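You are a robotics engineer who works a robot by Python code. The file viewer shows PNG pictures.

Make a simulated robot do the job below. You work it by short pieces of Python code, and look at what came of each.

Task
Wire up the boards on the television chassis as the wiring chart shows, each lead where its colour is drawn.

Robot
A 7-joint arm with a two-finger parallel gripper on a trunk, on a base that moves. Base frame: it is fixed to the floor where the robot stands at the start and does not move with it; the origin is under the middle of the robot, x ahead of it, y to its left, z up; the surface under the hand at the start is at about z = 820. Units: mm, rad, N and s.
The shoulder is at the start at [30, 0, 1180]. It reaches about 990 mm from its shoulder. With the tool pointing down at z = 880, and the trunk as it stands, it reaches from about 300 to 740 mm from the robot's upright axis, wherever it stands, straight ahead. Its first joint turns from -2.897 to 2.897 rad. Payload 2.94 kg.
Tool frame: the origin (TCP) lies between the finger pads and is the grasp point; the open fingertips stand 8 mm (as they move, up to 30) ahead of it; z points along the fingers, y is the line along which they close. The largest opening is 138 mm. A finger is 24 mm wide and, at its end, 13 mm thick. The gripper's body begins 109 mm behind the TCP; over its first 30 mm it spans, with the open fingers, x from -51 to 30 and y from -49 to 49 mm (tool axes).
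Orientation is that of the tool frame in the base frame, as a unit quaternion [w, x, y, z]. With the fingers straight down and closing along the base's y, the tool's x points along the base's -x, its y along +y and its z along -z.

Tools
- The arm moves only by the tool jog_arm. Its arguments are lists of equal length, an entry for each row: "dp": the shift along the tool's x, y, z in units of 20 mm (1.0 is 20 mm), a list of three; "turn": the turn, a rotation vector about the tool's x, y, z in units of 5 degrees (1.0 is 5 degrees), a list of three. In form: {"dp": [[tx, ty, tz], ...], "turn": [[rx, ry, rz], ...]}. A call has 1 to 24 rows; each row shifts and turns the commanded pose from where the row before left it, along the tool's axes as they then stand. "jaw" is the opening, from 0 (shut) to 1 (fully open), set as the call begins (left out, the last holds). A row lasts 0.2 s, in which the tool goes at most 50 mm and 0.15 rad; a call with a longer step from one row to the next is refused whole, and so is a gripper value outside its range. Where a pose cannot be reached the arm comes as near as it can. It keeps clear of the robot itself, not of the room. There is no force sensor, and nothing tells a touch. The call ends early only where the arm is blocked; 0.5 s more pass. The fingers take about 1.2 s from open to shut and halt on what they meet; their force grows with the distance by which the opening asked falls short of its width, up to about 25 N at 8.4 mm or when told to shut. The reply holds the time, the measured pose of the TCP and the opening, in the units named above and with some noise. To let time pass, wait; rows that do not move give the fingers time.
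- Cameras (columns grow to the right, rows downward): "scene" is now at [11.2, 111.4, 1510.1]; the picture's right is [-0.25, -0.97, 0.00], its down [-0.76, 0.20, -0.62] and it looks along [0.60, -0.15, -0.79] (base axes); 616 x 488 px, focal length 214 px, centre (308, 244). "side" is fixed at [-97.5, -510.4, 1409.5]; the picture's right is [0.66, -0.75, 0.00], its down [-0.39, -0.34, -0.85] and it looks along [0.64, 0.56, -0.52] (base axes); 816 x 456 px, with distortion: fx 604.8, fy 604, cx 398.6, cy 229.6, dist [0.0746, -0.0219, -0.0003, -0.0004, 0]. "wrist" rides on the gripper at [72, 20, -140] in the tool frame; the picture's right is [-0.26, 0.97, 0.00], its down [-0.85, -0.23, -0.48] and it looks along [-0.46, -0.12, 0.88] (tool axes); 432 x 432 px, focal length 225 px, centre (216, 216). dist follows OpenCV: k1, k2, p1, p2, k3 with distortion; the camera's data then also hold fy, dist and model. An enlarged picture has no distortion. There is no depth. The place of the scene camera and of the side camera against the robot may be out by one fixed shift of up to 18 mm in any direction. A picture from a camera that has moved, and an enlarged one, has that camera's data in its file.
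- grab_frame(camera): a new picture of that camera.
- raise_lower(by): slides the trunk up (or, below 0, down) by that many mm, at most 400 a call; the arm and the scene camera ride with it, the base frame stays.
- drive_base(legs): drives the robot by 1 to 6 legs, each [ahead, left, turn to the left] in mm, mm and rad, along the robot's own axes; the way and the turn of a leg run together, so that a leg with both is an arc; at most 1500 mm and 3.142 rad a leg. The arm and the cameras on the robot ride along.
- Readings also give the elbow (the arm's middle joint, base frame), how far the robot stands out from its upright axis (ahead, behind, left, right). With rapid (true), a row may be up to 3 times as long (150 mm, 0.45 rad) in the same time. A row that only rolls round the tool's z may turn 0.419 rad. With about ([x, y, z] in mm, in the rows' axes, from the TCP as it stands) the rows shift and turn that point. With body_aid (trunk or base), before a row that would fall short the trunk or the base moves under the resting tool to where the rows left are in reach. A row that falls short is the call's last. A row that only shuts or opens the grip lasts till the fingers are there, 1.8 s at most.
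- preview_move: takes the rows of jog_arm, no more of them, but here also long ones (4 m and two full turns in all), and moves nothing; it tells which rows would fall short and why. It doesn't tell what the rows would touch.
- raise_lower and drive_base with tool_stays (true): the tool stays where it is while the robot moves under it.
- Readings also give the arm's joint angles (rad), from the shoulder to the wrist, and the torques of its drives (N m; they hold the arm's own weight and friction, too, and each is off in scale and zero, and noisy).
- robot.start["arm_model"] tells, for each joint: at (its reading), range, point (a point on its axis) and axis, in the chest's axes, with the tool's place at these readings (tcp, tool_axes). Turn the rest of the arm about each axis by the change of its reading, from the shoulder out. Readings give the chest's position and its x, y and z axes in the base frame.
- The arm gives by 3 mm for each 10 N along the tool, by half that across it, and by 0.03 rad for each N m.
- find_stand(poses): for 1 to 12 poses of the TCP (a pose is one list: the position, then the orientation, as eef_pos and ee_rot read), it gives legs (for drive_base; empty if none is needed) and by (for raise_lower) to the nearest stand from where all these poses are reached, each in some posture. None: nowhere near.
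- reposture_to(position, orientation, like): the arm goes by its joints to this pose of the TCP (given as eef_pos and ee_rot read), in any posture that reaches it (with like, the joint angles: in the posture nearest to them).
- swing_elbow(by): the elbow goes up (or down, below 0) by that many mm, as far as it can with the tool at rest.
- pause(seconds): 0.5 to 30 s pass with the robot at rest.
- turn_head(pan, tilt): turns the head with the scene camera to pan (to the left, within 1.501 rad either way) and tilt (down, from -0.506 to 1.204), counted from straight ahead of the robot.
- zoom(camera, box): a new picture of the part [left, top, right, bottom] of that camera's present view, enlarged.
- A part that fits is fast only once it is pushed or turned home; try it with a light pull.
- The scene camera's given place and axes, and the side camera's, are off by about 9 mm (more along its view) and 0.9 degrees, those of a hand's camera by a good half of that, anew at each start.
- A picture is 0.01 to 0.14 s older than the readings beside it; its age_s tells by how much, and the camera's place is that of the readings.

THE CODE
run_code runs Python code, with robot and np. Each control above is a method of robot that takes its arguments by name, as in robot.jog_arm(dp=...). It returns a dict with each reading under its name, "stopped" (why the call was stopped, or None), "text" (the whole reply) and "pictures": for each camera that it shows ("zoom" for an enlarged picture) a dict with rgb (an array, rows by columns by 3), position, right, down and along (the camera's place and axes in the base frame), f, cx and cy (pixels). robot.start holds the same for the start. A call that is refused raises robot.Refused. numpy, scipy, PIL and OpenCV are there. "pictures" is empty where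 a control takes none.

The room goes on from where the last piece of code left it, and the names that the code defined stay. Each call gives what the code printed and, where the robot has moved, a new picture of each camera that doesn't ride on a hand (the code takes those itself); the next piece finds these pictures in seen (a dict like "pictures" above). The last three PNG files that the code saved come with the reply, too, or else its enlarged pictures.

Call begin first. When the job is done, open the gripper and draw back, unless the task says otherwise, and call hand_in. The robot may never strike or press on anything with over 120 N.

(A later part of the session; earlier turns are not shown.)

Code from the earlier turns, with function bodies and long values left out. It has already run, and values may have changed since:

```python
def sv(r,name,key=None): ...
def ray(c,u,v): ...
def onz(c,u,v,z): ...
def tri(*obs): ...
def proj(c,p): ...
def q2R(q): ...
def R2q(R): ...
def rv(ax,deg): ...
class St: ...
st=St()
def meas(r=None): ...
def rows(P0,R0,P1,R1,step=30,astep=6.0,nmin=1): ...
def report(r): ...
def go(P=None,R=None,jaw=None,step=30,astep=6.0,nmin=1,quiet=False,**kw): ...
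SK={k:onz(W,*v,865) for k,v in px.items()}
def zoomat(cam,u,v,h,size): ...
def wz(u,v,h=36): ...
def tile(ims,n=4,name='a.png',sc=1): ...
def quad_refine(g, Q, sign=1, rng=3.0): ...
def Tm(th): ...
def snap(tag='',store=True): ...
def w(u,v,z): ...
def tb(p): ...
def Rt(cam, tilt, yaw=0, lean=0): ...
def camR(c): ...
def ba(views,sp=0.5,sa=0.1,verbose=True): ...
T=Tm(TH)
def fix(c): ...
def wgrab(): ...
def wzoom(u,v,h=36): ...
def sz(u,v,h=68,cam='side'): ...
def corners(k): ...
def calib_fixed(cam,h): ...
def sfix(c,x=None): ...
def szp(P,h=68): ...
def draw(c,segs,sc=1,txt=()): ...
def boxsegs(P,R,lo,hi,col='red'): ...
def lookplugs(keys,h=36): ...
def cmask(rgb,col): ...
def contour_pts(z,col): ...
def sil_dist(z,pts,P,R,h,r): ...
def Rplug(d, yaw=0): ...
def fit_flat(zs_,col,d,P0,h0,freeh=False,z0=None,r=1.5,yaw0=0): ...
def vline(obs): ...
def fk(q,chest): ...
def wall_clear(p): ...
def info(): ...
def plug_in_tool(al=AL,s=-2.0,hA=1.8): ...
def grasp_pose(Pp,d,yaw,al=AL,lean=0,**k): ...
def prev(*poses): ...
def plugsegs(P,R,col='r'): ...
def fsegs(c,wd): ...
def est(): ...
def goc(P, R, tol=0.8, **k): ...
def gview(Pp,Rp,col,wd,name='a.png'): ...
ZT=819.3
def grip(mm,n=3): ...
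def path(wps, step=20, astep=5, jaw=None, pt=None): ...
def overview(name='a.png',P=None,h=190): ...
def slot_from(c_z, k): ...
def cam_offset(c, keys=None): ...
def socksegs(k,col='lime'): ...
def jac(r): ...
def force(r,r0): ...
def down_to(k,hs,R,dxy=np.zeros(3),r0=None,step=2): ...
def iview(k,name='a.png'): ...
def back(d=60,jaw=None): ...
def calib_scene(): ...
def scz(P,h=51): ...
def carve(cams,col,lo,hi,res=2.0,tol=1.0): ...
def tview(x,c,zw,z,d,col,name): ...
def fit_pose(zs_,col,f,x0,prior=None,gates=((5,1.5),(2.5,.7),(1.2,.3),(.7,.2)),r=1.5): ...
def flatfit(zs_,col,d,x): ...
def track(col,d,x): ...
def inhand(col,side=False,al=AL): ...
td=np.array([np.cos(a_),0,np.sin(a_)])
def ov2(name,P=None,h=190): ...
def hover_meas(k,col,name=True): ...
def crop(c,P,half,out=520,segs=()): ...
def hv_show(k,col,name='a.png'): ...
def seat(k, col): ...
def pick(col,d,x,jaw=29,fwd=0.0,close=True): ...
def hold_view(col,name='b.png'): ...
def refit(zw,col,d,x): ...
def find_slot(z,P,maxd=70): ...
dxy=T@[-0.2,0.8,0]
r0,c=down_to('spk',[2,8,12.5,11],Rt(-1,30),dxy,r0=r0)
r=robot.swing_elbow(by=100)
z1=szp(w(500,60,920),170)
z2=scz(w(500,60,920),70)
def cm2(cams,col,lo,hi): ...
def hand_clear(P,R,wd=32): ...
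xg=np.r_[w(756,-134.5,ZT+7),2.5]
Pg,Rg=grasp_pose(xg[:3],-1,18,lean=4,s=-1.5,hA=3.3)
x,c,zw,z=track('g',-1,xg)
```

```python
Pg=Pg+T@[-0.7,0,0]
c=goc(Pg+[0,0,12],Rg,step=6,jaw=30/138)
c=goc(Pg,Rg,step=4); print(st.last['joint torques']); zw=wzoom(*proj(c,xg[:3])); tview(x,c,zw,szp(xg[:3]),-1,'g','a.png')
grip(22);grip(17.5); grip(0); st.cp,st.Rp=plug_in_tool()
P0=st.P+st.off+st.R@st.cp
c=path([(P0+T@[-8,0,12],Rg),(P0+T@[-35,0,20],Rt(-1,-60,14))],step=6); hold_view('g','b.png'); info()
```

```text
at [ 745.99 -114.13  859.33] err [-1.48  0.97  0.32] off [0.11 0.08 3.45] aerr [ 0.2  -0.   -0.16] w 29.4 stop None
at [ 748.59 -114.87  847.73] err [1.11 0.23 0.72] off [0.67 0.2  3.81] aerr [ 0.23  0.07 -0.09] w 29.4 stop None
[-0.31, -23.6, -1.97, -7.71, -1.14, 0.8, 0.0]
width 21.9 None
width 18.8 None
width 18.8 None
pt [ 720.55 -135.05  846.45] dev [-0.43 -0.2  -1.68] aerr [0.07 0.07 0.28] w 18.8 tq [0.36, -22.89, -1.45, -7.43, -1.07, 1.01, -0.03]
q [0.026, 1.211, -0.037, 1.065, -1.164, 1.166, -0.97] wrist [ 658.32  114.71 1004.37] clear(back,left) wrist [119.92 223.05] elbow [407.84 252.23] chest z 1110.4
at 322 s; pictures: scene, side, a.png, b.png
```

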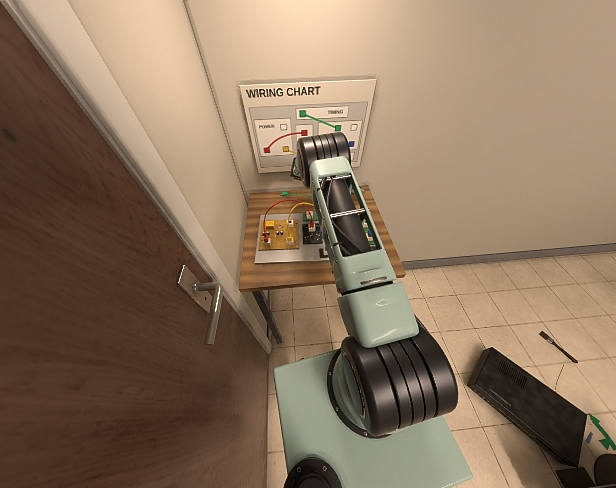

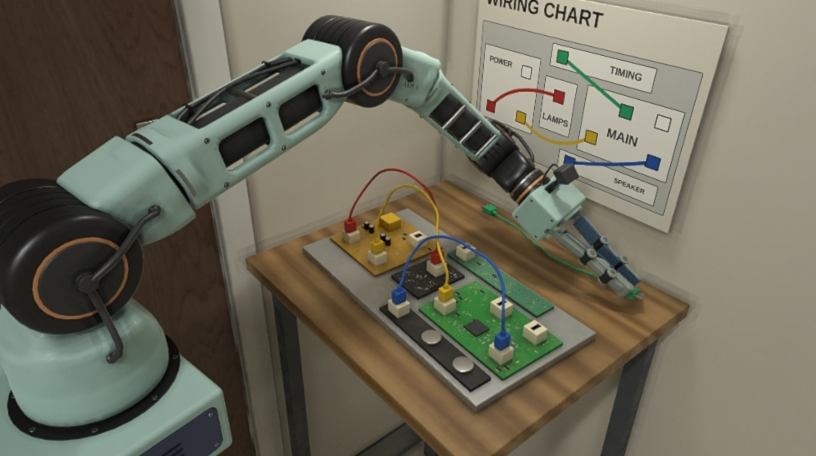

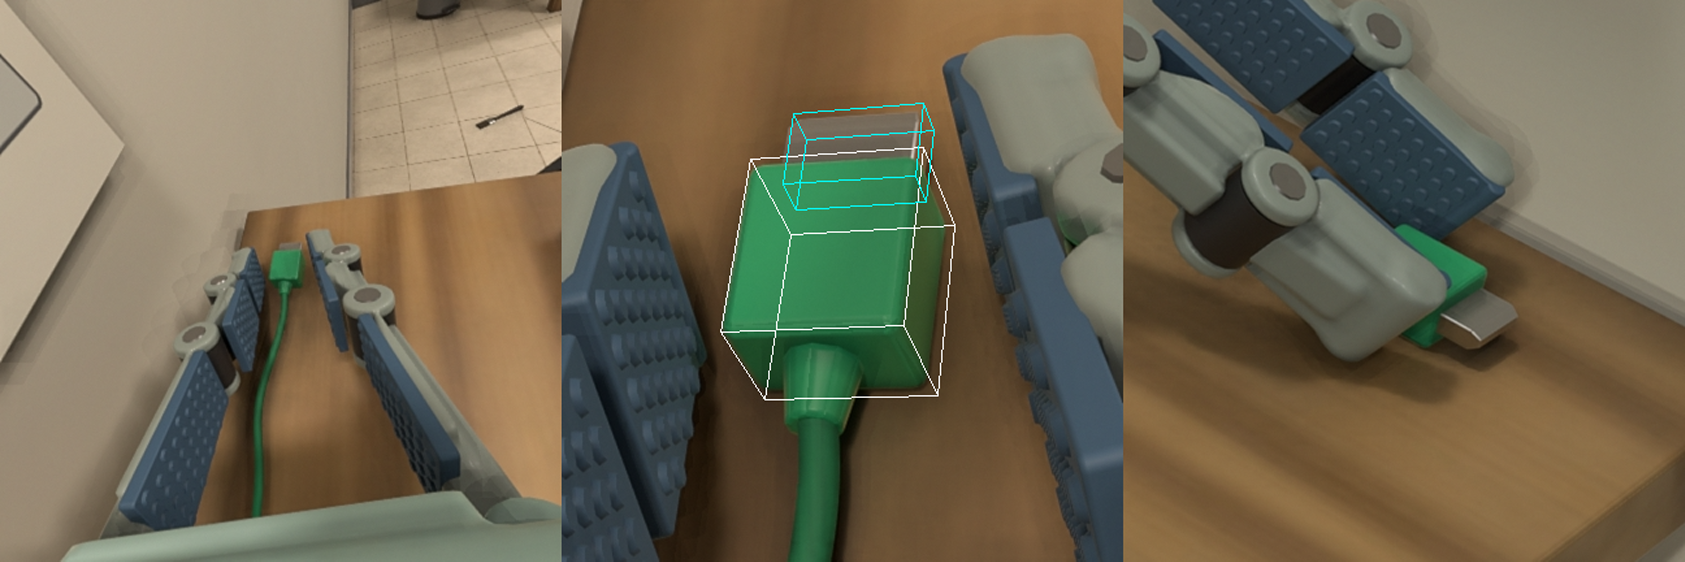

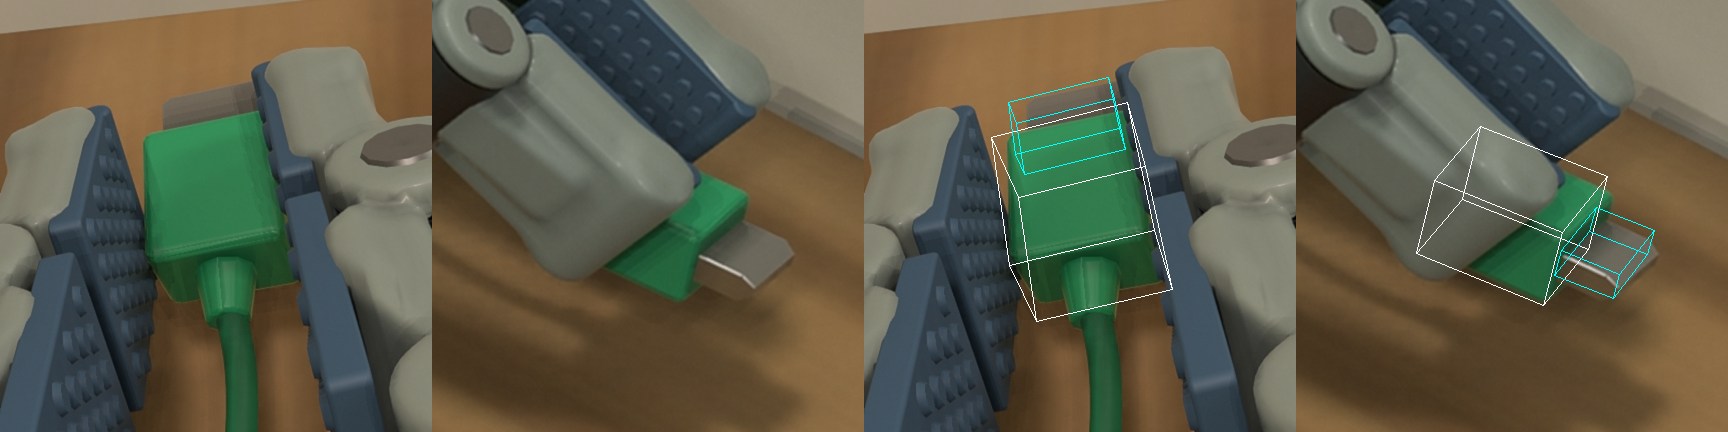

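```python
Pn=w(708,-135,ZT+7); Pg,Rg=grasp_pose(Pn,-1,4)
c=goc(Pg+[0,0,15],Rg,step=6,astep=3); info()
c=goc(Pg+[0,0,1.5],Rg,step=4); print(st.last['joint torques'])
grip(27,4)
x=np.r_[Pn,0]; c=wgrab(); zw=wzoom(*proj(c,x[:3])); x=refit(zw,'g',-1,x); print('   in tool',c['Rt'].T@(x[:3]-c['Pt']))
Pg,Rg=grasp_pose(x[:3],-1,x[3],s=-2.3); print(hand_clear(Pg,Rg))
c=goc(Pg,Rg,step=3,astep=2); zw=wzoom(*proj(c,x[:3])); x=refit(zw,'g',-1,x); print('   in tool',c['Rt'].T@(x[:3]-c['Pt']),st.last['joint torques']); info()
tview(x,c,zw,szp(x[:3]),-1,'g','a.png')
grip(17.5); grip(0)
c=path([(x[:3]+T@[-6,-3,22],Rg)],step=6); hold_view('g','b.png')
```

```text
at [ 705.79 -113.7   860.04] err [-0.72 -0.01 -0.52] off [0.31 0.19 3.55] aerr [-0.15  0.13 -0.04] w 18.8 stop None
q [0.035, 1.34, -0.019, 0.808, -1.056, 1.365, -1.023] wrist [690.13 121.74 997.02] clear(back,left) wrist [ 87.71 217.61] elbow [398.29 253.54] chest z 1110.4
at [ 706.24 -114.9   847.7 ] err [-0.27 -1.21  0.64] off [ 0.17 -0.42  3.87] aerr [-0.18 -0.02 -0.01] w 18.8 stop None
[-0.54, -22.43, -1.51, -7.0, -0.99, 0.47, 0.01]
width 26.8 None
plug [ 706.99 -137.78  826.3 ] yaw -2.3 [0.08] [259]
   in tool [-6.13  1.32 30.7 ]
{'body': [18.0, 285.0], 'cam': [72.0, 338.0], 'tips': [56.0, 473.0], 'knuck': [41.0, 402.0]}
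at [ 708.43 -115.63  844.88] err [ 0.59  0.5  -0.68] off [ 0.47 -0.17  3.53] aerr [ 0.19 -0.09  0.12] w 26.8 stop None
plug [ 707.07 -136.94  826.3 ] yaw -2.5 [0.06] [239]
   in tool [-4.98  0.55 27.75] [-0.4, -24.38, -1.27, -7.58, -1.05, 0.6, -0.02]
q [0.051, 1.546, -0.009, 0.417, -1.004, 1.534, -1.134] wrist [717.84 119.2  982.8 ] clear(back,left) wrist [ 60.15 221.55] elbow [395.34 258.64] chest z 1110.4
width 18.1 None
width 18.1 None
pt [ 701.01 -138.91  848.06] dev [-0.13  0.96 -0.16] aerr [ 0.22 -0.    0.16] w 18.1 tq [-0.3, -24.01, -1.49, -7.99, -1.26, 0.84, -0.06]
at 330 s; pictures: scene, side, a.png, b.png
```

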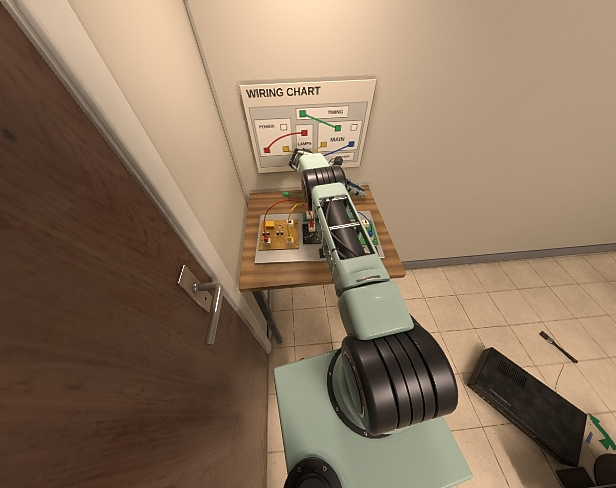

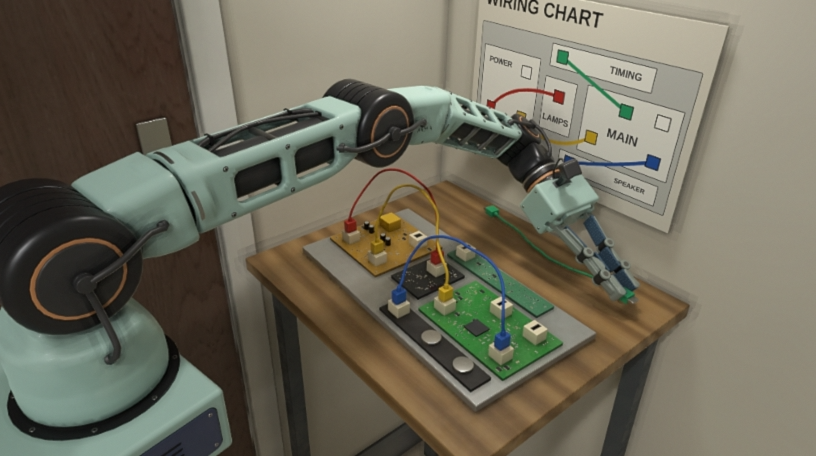

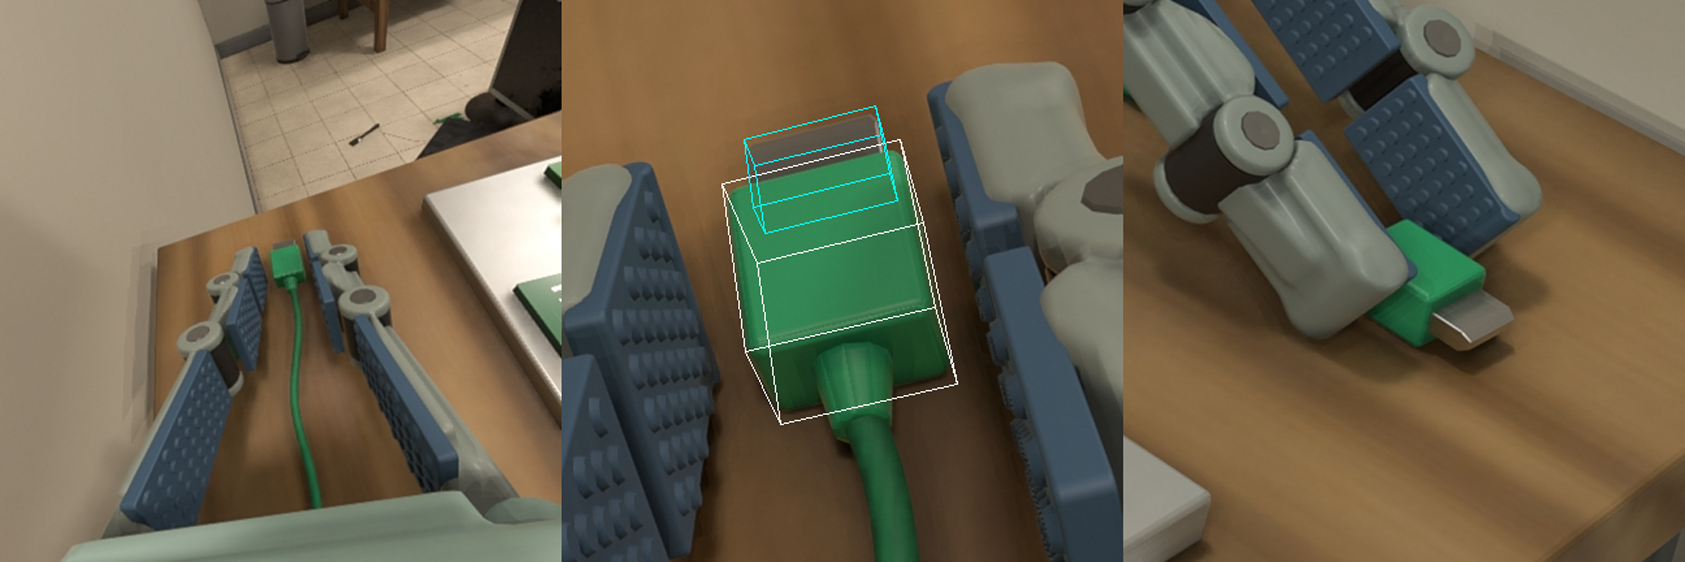

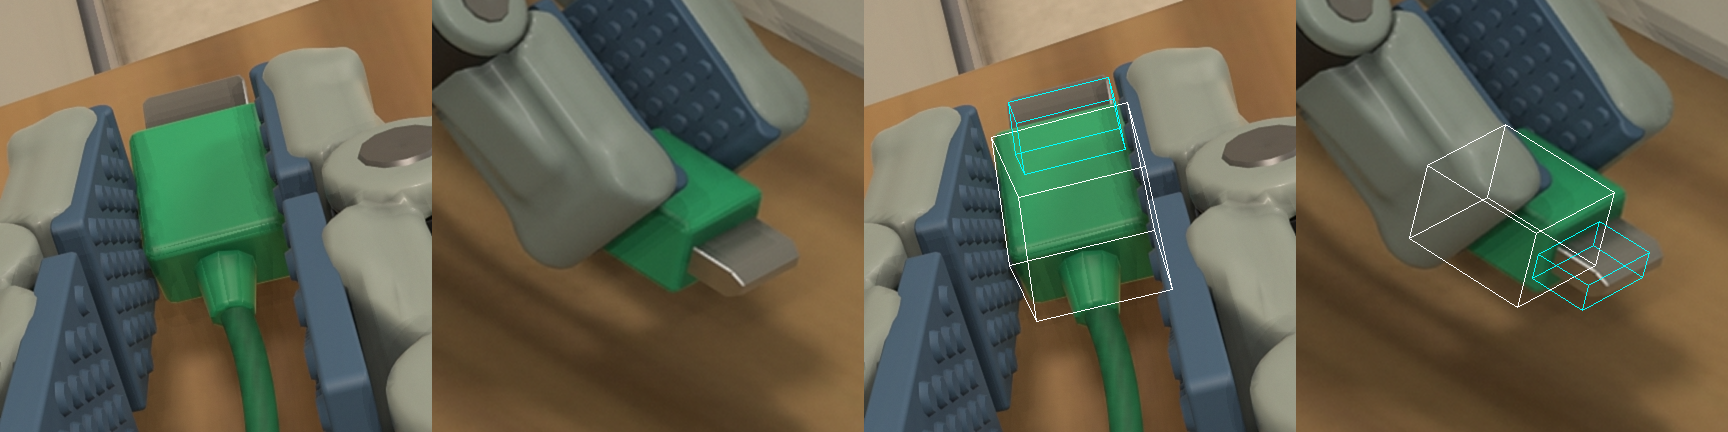

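```python
st.cp=plug_in_tool()[0]+1.2*td
path([(w(665,-140,890),Rt(-1,-42,0)),(w(595,-118,920),Rt(-1,-10))],step=15); info(); ov2('b.png',w(620,30,880),200)
path([(w(560,-75,920),Rt(-1,30)),(SK['mainUL']+[0,0,45],Rt(-1,30))],step=12); info(); st.off=(st.off+st.lastoff)/2
path([(SK['mainUL']+[0,0,27],Rt(-1,30))],step=8); ov2('c.png',w(620,30,880),200)
hover_meas('mainUL','g')
```

```text
pt [ 594.99 -117.46  919.64] dev [-0.02  0.54 -0.36] aerr [-0.   -0.04 -0.  ] w 18.1 tq [-0.51, -18.9, 2.43, -7.79, -0.24, 0.15, -0.03]
q [0.614, 0.717, 0.407, 1.429, -0.501, 1.075, -1.408] wrist [ 595.62  -70.79 1217.75] clear(back,left) wrist [193.   405.42] elbow [514.55 400.67] chest z 1110.5
pt [534.43 -54.05 901.37] dev [-0.46 -0.39  0.  ] aerr [-0.07  0.03  0.21] w 18.1 tq [-0.46, -17.57, 5.36, -6.48, 0.77, 0.41, 0.06]
q [1.089, 0.838, 0.71, 1.564, -0.012, 1.054, -1.873] wrist [ 535.64 -208.54 1159.3 ] clear(back,left) wrist [260.7  540.17] elbow [566.27 514.1 ] chest z 1110.5
pt [535.   -52.95 883.35] dev [ 0.14  0.71 -0.01] aerr [-0.07  0.13  0.17] w 18.1 tq [-0.33, -18.46, 5.48, -5.74, 0.82, 0.28, 0.06]
sockets ['mainUL', 'mainUR'] shift [-0.56 -0.06 -0.87] [-0.01  0.07  0.06] res 2.4
wrist fit [ 0.06 -0.65  0.3  -0.01] [0.18] [295]
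plug-socket [-0.47  0.52 26.53] axis [ -0.2   -0.08 -57.3 ] wide [-57.3   -0.23   0.2 ]
at 336 s; pictures: scene, side, b.png, c.png, a.png
```

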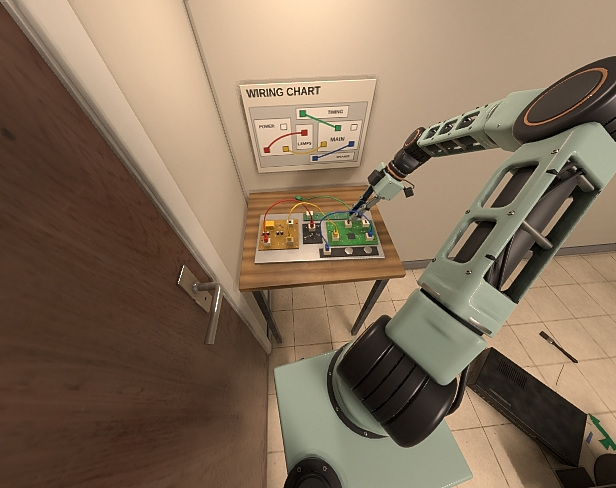

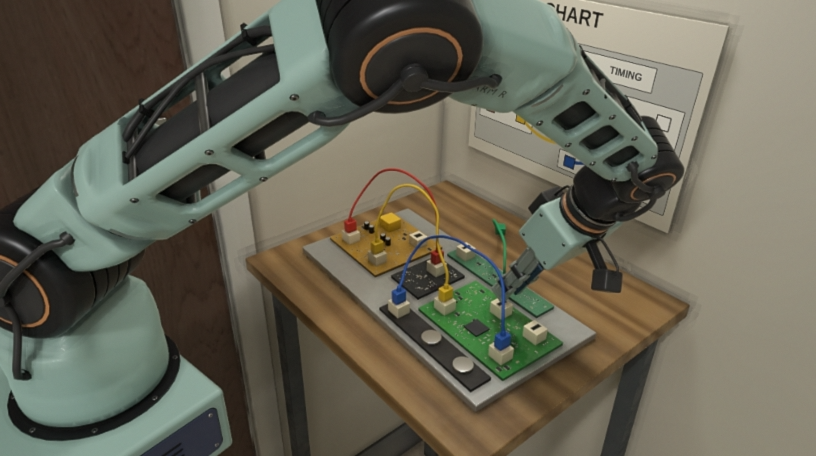

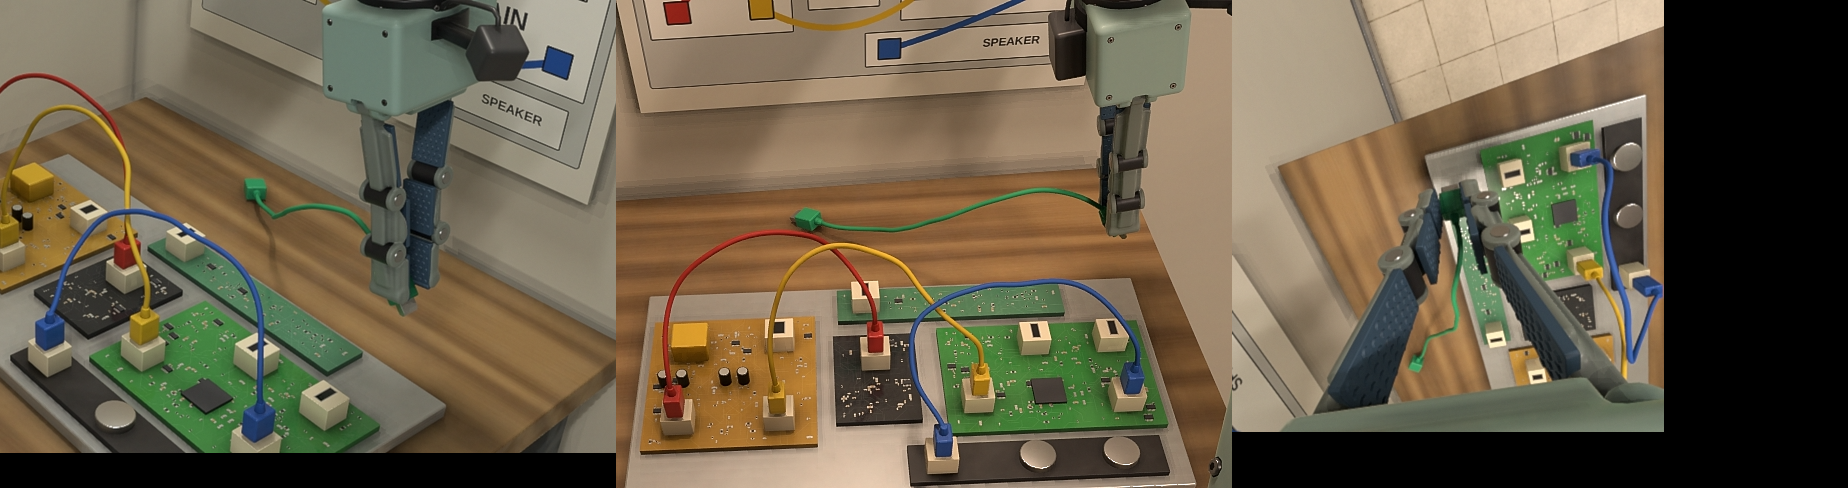

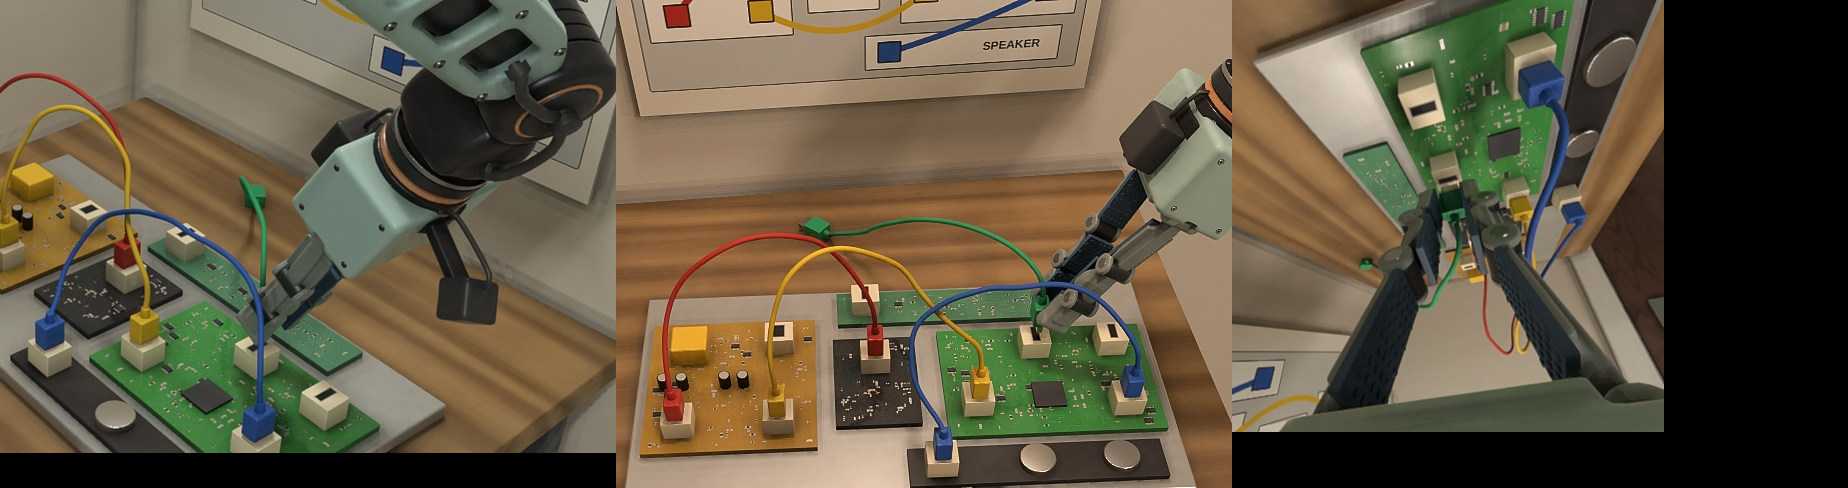

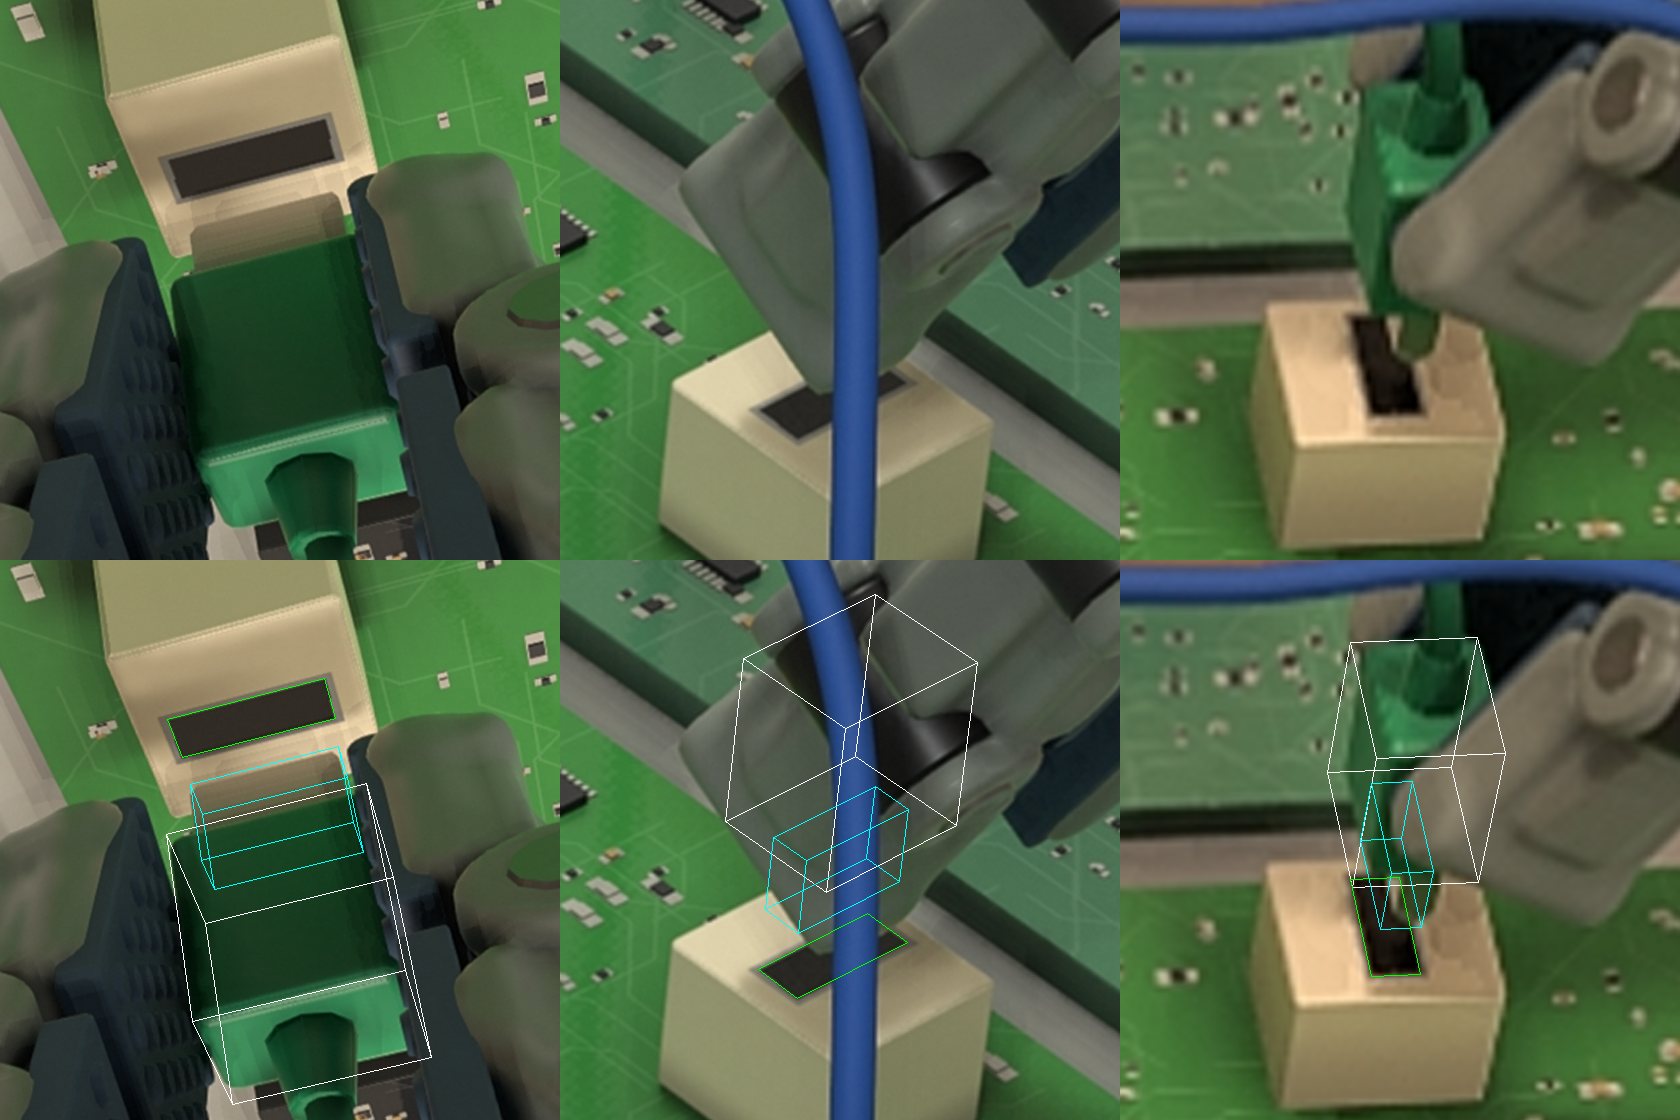

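```python
dxy=T@[0.2,0.6,0]
r0,c=down_to('mainUL',[22,18,15,13],Rt(-1,30),dxy); iview('mainUL','a.png')
hnow=((c['Pt']+meas()[0])/2+c['Rt']@st.cp-SK['mainUL'])[2]
if hnow<16.6:
    r0,c=down_to('mainUL',[10,7,5,3,1.5],Rt(-1,30),dxy,r0=r0); iview('mainUL','b.png')
```

```text
h 22 pt [534.65 -53.01 878.21] dev [-0.4 -0.  -0.2] aerr [0.05 0.25 0.07] w 18.1 tq [0.01, -17.84, 5.77, -5.63, 0.82, 0.26, -0.01]
     above socket [-0.33  0.62 21.82] F [0. 0. 0.]
h 18 pt [535.27 -52.13 875.28] dev [0.21 0.89 0.89] aerr [0.02 0.16 0.14] w 18.1 tq [0.76, -18.37, 5.34, -5.58, 0.53, 0.21, 0.03]
     above socket [ 0.3   1.5  18.89] F [0.29 0.99 0.31]
h 15 pt [535.35 -52.52 873.49] dev [0.26 0.44 2.03] aerr [0.19 0.12 0.09] w 18.1 tq [-0.26, -17.3, 4.25, -5.18, 0.19, 0.03, 0.03]
     above socket [ 0.38  1.11 17.1 ] F [-0.02  0.76  3.59]
h 13 pt [535.55 -52.48 872.51] dev [0.48 0.45 3.04] aerr [0.23 0.09 0.2 ] w 18.1 tq [1.13, -16.04, 3.52, -5.49, -0.26, 0.04, -0.01]
     above socket [ 0.58  1.15 16.12] F [0.42 2.39 4.27]
h 10 pt [535.33 -52.34 870.76] dev [0.24 0.57 4.27] aerr [0.3  0.12 0.1 ] w 18.1 tq [-0.08, -14.41, 2.95, -4.53, -0.39, -0.32, -0.04]
     above socket [ 0.36  1.29 14.37] F [-0.53  0.66  8.91]
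h 7 pt [535.51 -52.25 867.67] dev [0.43 0.64 4.15] aerr [0.37 0.09 0.18] w 18.1 tq [-0.04, -14.77, 2.75, -4.17, -0.45, -0.43, 0.0]
     above socket [ 0.54  1.38 11.28] F [-0.62  0.47  9.85]
h 5 pt [534.66 -52.94 865.76] dev [-0.41 -0.01  4.28] aerr [0.26 0.06 0.24] w 18.1 tq [0.0, -14.58, 2.79, -4.23, -0.47, -0.38, -0.03]
     above socket [-0.31  0.69  9.37] F [-0.47  0.55  9.71]
h 3 pt [535.18 -52.55 865.76] dev [0.07 0.3  6.22] aerr [ 0.45 -0.04  0.21] w 18.1 tq [0.24, -12.52, 2.02, -3.8, -0.84, -0.67, -0.01]
     above socket [0.21 1.08 9.37] F [-1.    0.38 13.42]
h 1.5 pt [535.18 -52.57 865.73] dev [0.05 0.25 7.66] aerr [ 0.53 -0.08  0.22] w 18.1 tq [0.26, -11.65, 1.41, -3.31, -1.08, -0.84, 0.0]
     above socket [0.21 1.06 9.34] F [-1.18  0.18 15.93]
at 342 s; pictures: scene, side, a.png, b.png
```

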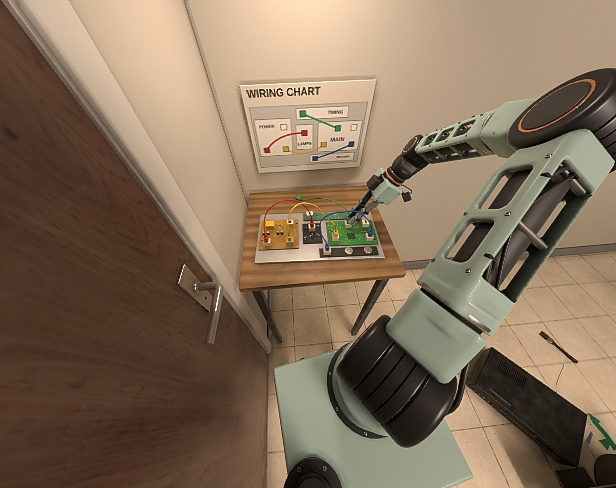

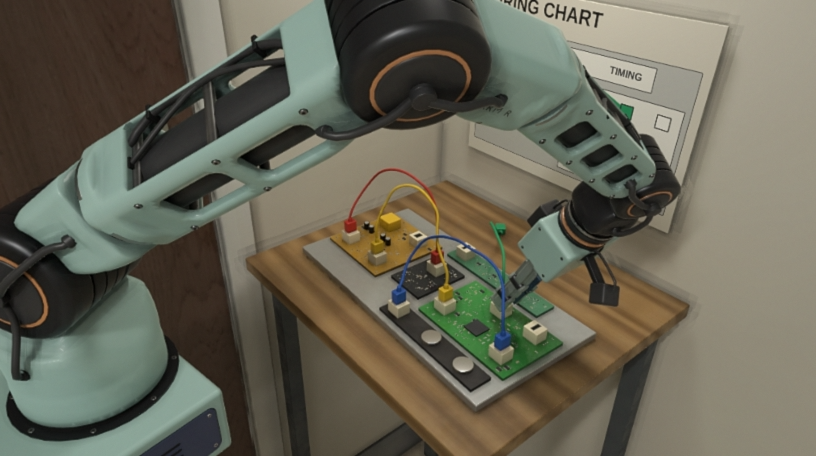

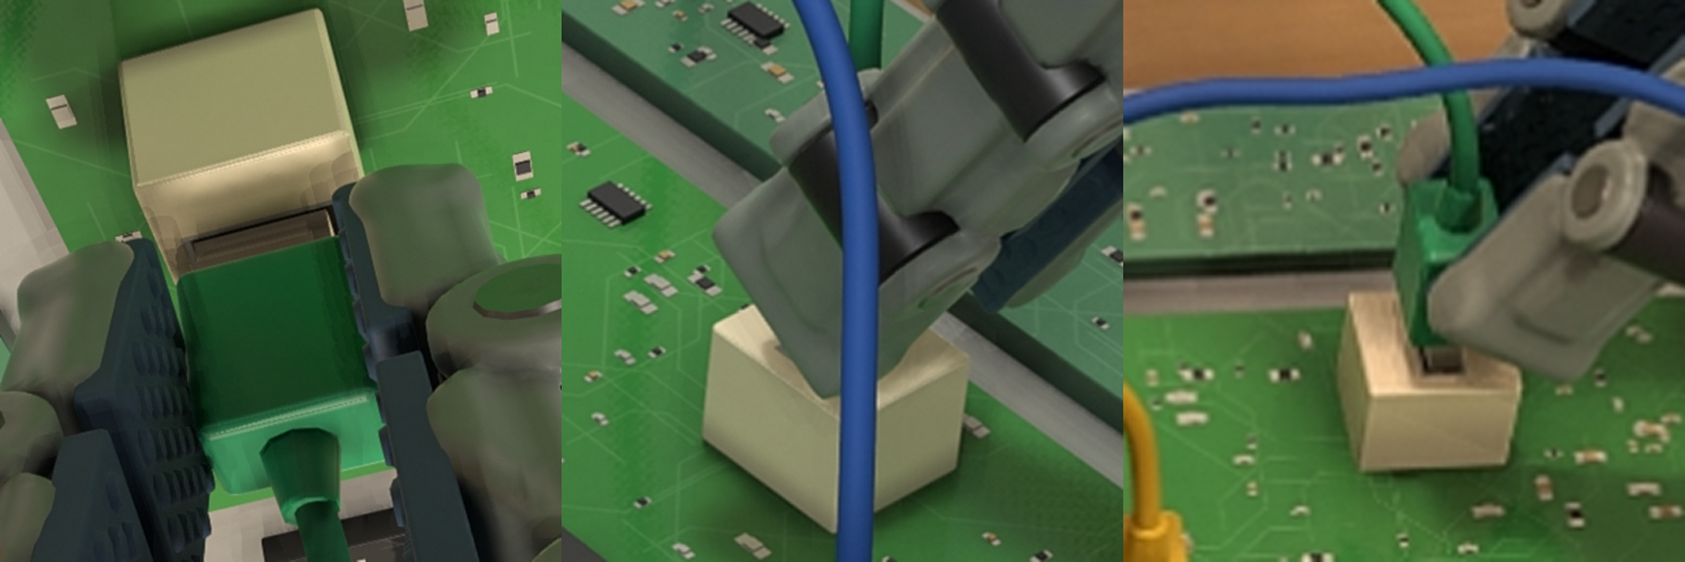

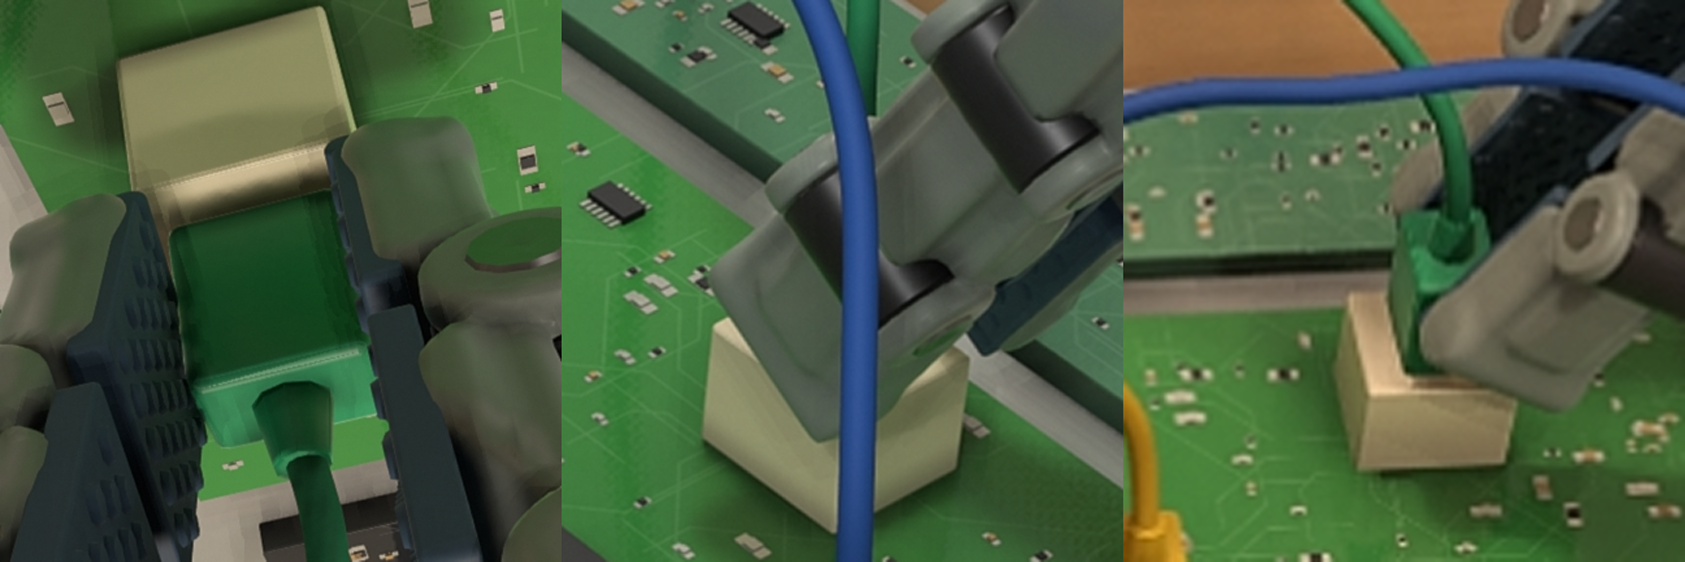

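```python
r0,c=down_to('mainUL',[7,11,9.5],Rt(-1,30),dxy,r0=r0)
grip(28,4); back(35)
path([(w(555,-105,945),Rt(-1,30)),(w(570,-130,1040),Rt(-1,5))],step=15)
r=robot.swing_elbow(by=100); st.last=r; st.off=est()[0]-st.P; print(st.off)
go(w(580,-60,1080),Rt(-1,0,-90)); go(w(640,40,1040),Rt(1,10,-25)); info()
im=seat('mainUL','g')
c=wgrab(); p0=w(700,130,ZT+7)
zw=wzoom(*proj(c,p0)); z=szp(p0)
tile([c['rgb'],zw['rgb'],z['rgb'][10:442,192:624],im],4,'a.png')
```

```text
h 7 pt [534.4  -53.18 865.84] dev [-0.71 -0.26  2.36] aerr [0.28 0.03 0.16] w 18.1 tq [0.01, -17.02, 3.59, -5.02, -0.11, -0.16, 0.08]
     above socket [-0.57  0.45  9.45] F [-0.19  1.22  5.36]
h 11 pt [534.63 -52.74 865.88] dev [-0.44  0.34 -1.47] aerr [-0.11  0.14  0.14] w 18.1 tq [0.26, -20.32, 6.0, -6.59, 0.95, 0.55, 0.06]
     above socket [-0.34  0.89  9.49] F [ 0.72  1.58 -4.41]
h 9.5 pt [534.61 -52.72 865.9 ] dev [-0.45  0.39  0.08] aerr [-0.2   0.16  0.16] w 18.1 tq [-0.52, -18.85, 6.32, -6.81, 1.1, 0.38, 0.01]
     above socket [-0.37  0.91  9.51] F [-0.25  0.61 -3.4 ]
width 28.1 None
pt [534.45 -70.41 896.34] dev [-0.61  0.18  0.18] aerr [-0.14  0.18  0.12] w 28.1 tq [0.26, -18.23, 5.45, -6.29, 0.88, 0.4, -0.04]
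pt [ 569.51 -130.75 1040.93] dev [-0.45 -0.8   0.92] aerr [ 0.1   0.08 -0.04] w 28.1 tq [-0.18, -17.36, 3.5, -7.89, 0.23, 0.07, -0.02]
[-0.48 -1.27  4.29]
t 353.4 p [ 553.7 -182.7 1084.8] err [-0.24 -0.63  4.8 ] aerr [-0.1   0.13  0.  ] w 28.1 stop None
t 357.9 p [ 633.6  -98.6 1044.2] err [-0.25 -1.46  4.2 ] aerr [-0.02 -0.12 -0.16] w 28.1 stop None
q [0.108, 0.658, -0.208, 1.201, 0.305, 1.241, 1.862] wrist [ 621.09   -3.71 1310.64] clear(back,left) wrist [163.78 339.62] elbow [507.12 294.02] chest z 1108.9
mainUL centre above socket 10.2 [-0.07  0.09] [0.12] [140]
at 358 s; pictures: scene, side, a.png
```

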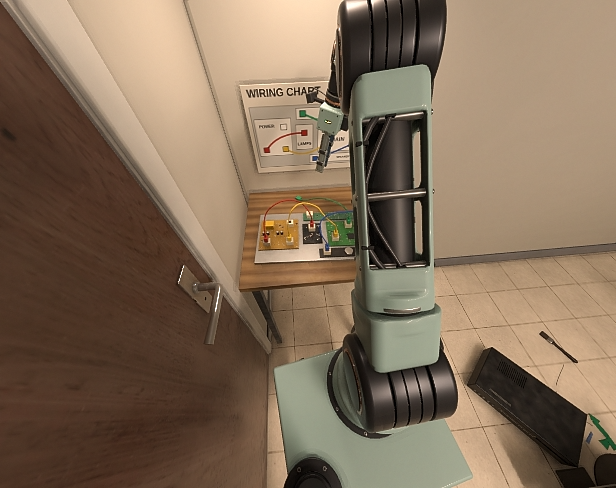

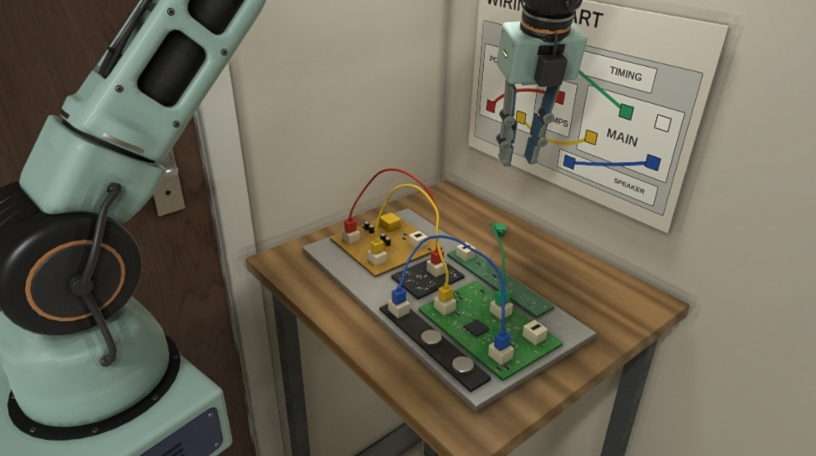

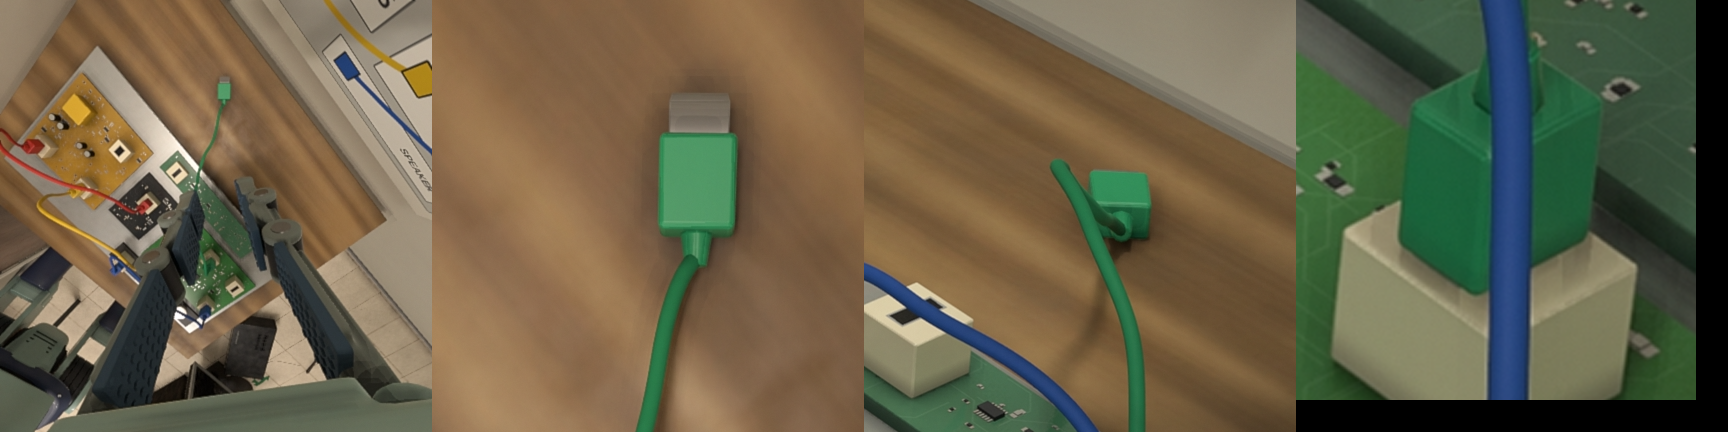

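```python
p0=onz(zw,698-432,185,ZT+10); p0[2]=ZT+7
x=flatfit([zw,z],'g',1,np.r_[p0,-38]); xg2=x.copy(); Rp=Rplug(1,x[3])
for k in ('timing','mainUL','lamps','mainLL'): print(k,((SK[k]-x[:3])@Rp)[[2,0]])
st.cp=plug_in_tool()[0]
Ri=Rt(1,-30); Pi=SK['timing']+[0,0,10]-Ri@st.cp; print(hand_clear(Pi,Ri),wall_clear(Pi+Ri@[0,0,-272]))
prev((Pi+[0,0,130],Rt(1,-10)),(Pi+[0,0,100],Ri),(Pi,Ri))
for u,v,zz_,t in [(615,50,1010,-5),(610,55,1005,-18),(605,60,1000,-30),(600,85,990,-30)]:
    path([(w(u,v,zz_),Rt(1,t))]); info()
    P_,R_,J,Ax=fk(st.last['joint angles'],np.array(st.last['chest position']))
    if wall_clear(J[3])[1]<130: break
ov2('a.png',w(600,120,1000),260)
```

```text
plug [712.65 127.47 826.3 ] yaw -40.6 [0.08, 0.2] [168, 79]
timing [-109.77  -65.43]
mainUL [-253.12  -17.21]
lamps [-157.3  -112.95]
mainLL [-250.59  -98.62]
{'body': [131.0, 112.0], 'cam': [138.0, 61.0], 'tips': [158.0, 231.0], 'knuck': [147.0, 189.0]} [179.55  92.54]
3 every row is in reach
pt [ 615.1    51.31 1009.01] dev [ 0.08  1.35 -1.  ] aerr [-0.07  0.02  0.22] w 28.1 tq [-0.46, -19.73, -1.1, -8.57, -0.15, 0.02, -0.02]
q [-0.04, 0.661, -0.211, 1.208, 0.042, 1.292, 1.641] wrist [ 616.32   82.31 1306.6 ] clear(back,left) wrist [163.74 253.35] elbow [509.74 257.59] chest z 1108.9
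pt [ 610.57   56.28 1005.05] dev [0.5  1.32 0.03] aerr [-0.08 -0.02  0.23] w 28.1 tq [0.29, -19.51, -2.05, -7.84, -0.42, 0.11, -0.03]
q [-0.201, 0.71, -0.288, 1.189, -0.127, 1.325, 1.791] wrist [ 611.62  154.55 1288.36] clear(back,left) wrist [164.39 180.88] elbow [507.46 217.  ] chest z 1108.9
pt [ 604.86   60.28 1000.12] dev [-0.16  0.32  0.09] aerr [-0.1   0.    0.07] w 28.1 tq [0.24, -20.53, -2.61, -7.62, -0.72, 0.31, -0.04]
q [-0.332, 0.787, -0.354, 1.166, -0.262, 1.377, 1.911] wrist [ 605.88  216.66 1254.94] clear(back,left) wrist [166.65 118.48] elbow [503.33 178.92] chest z 1108.9
pt [600.44  87.02 988.78] dev [ 0.44  2.11 -1.31] aerr [-0.25  0.13  0.17] w 28.1 tq [0.09, -20.5, -2.53, -7.87, -0.68, 0.3, -0.03]
q [-0.367, 0.812, -0.347, 1.152, -0.253, 1.388, 1.953] wrist [ 601.21  242.44 1243.85] clear(back,left) wrist [169.88  92.48] elbow [502.75 167.01] chest z 1108.9
at 362 s; pictures: scene, side, a.png
```

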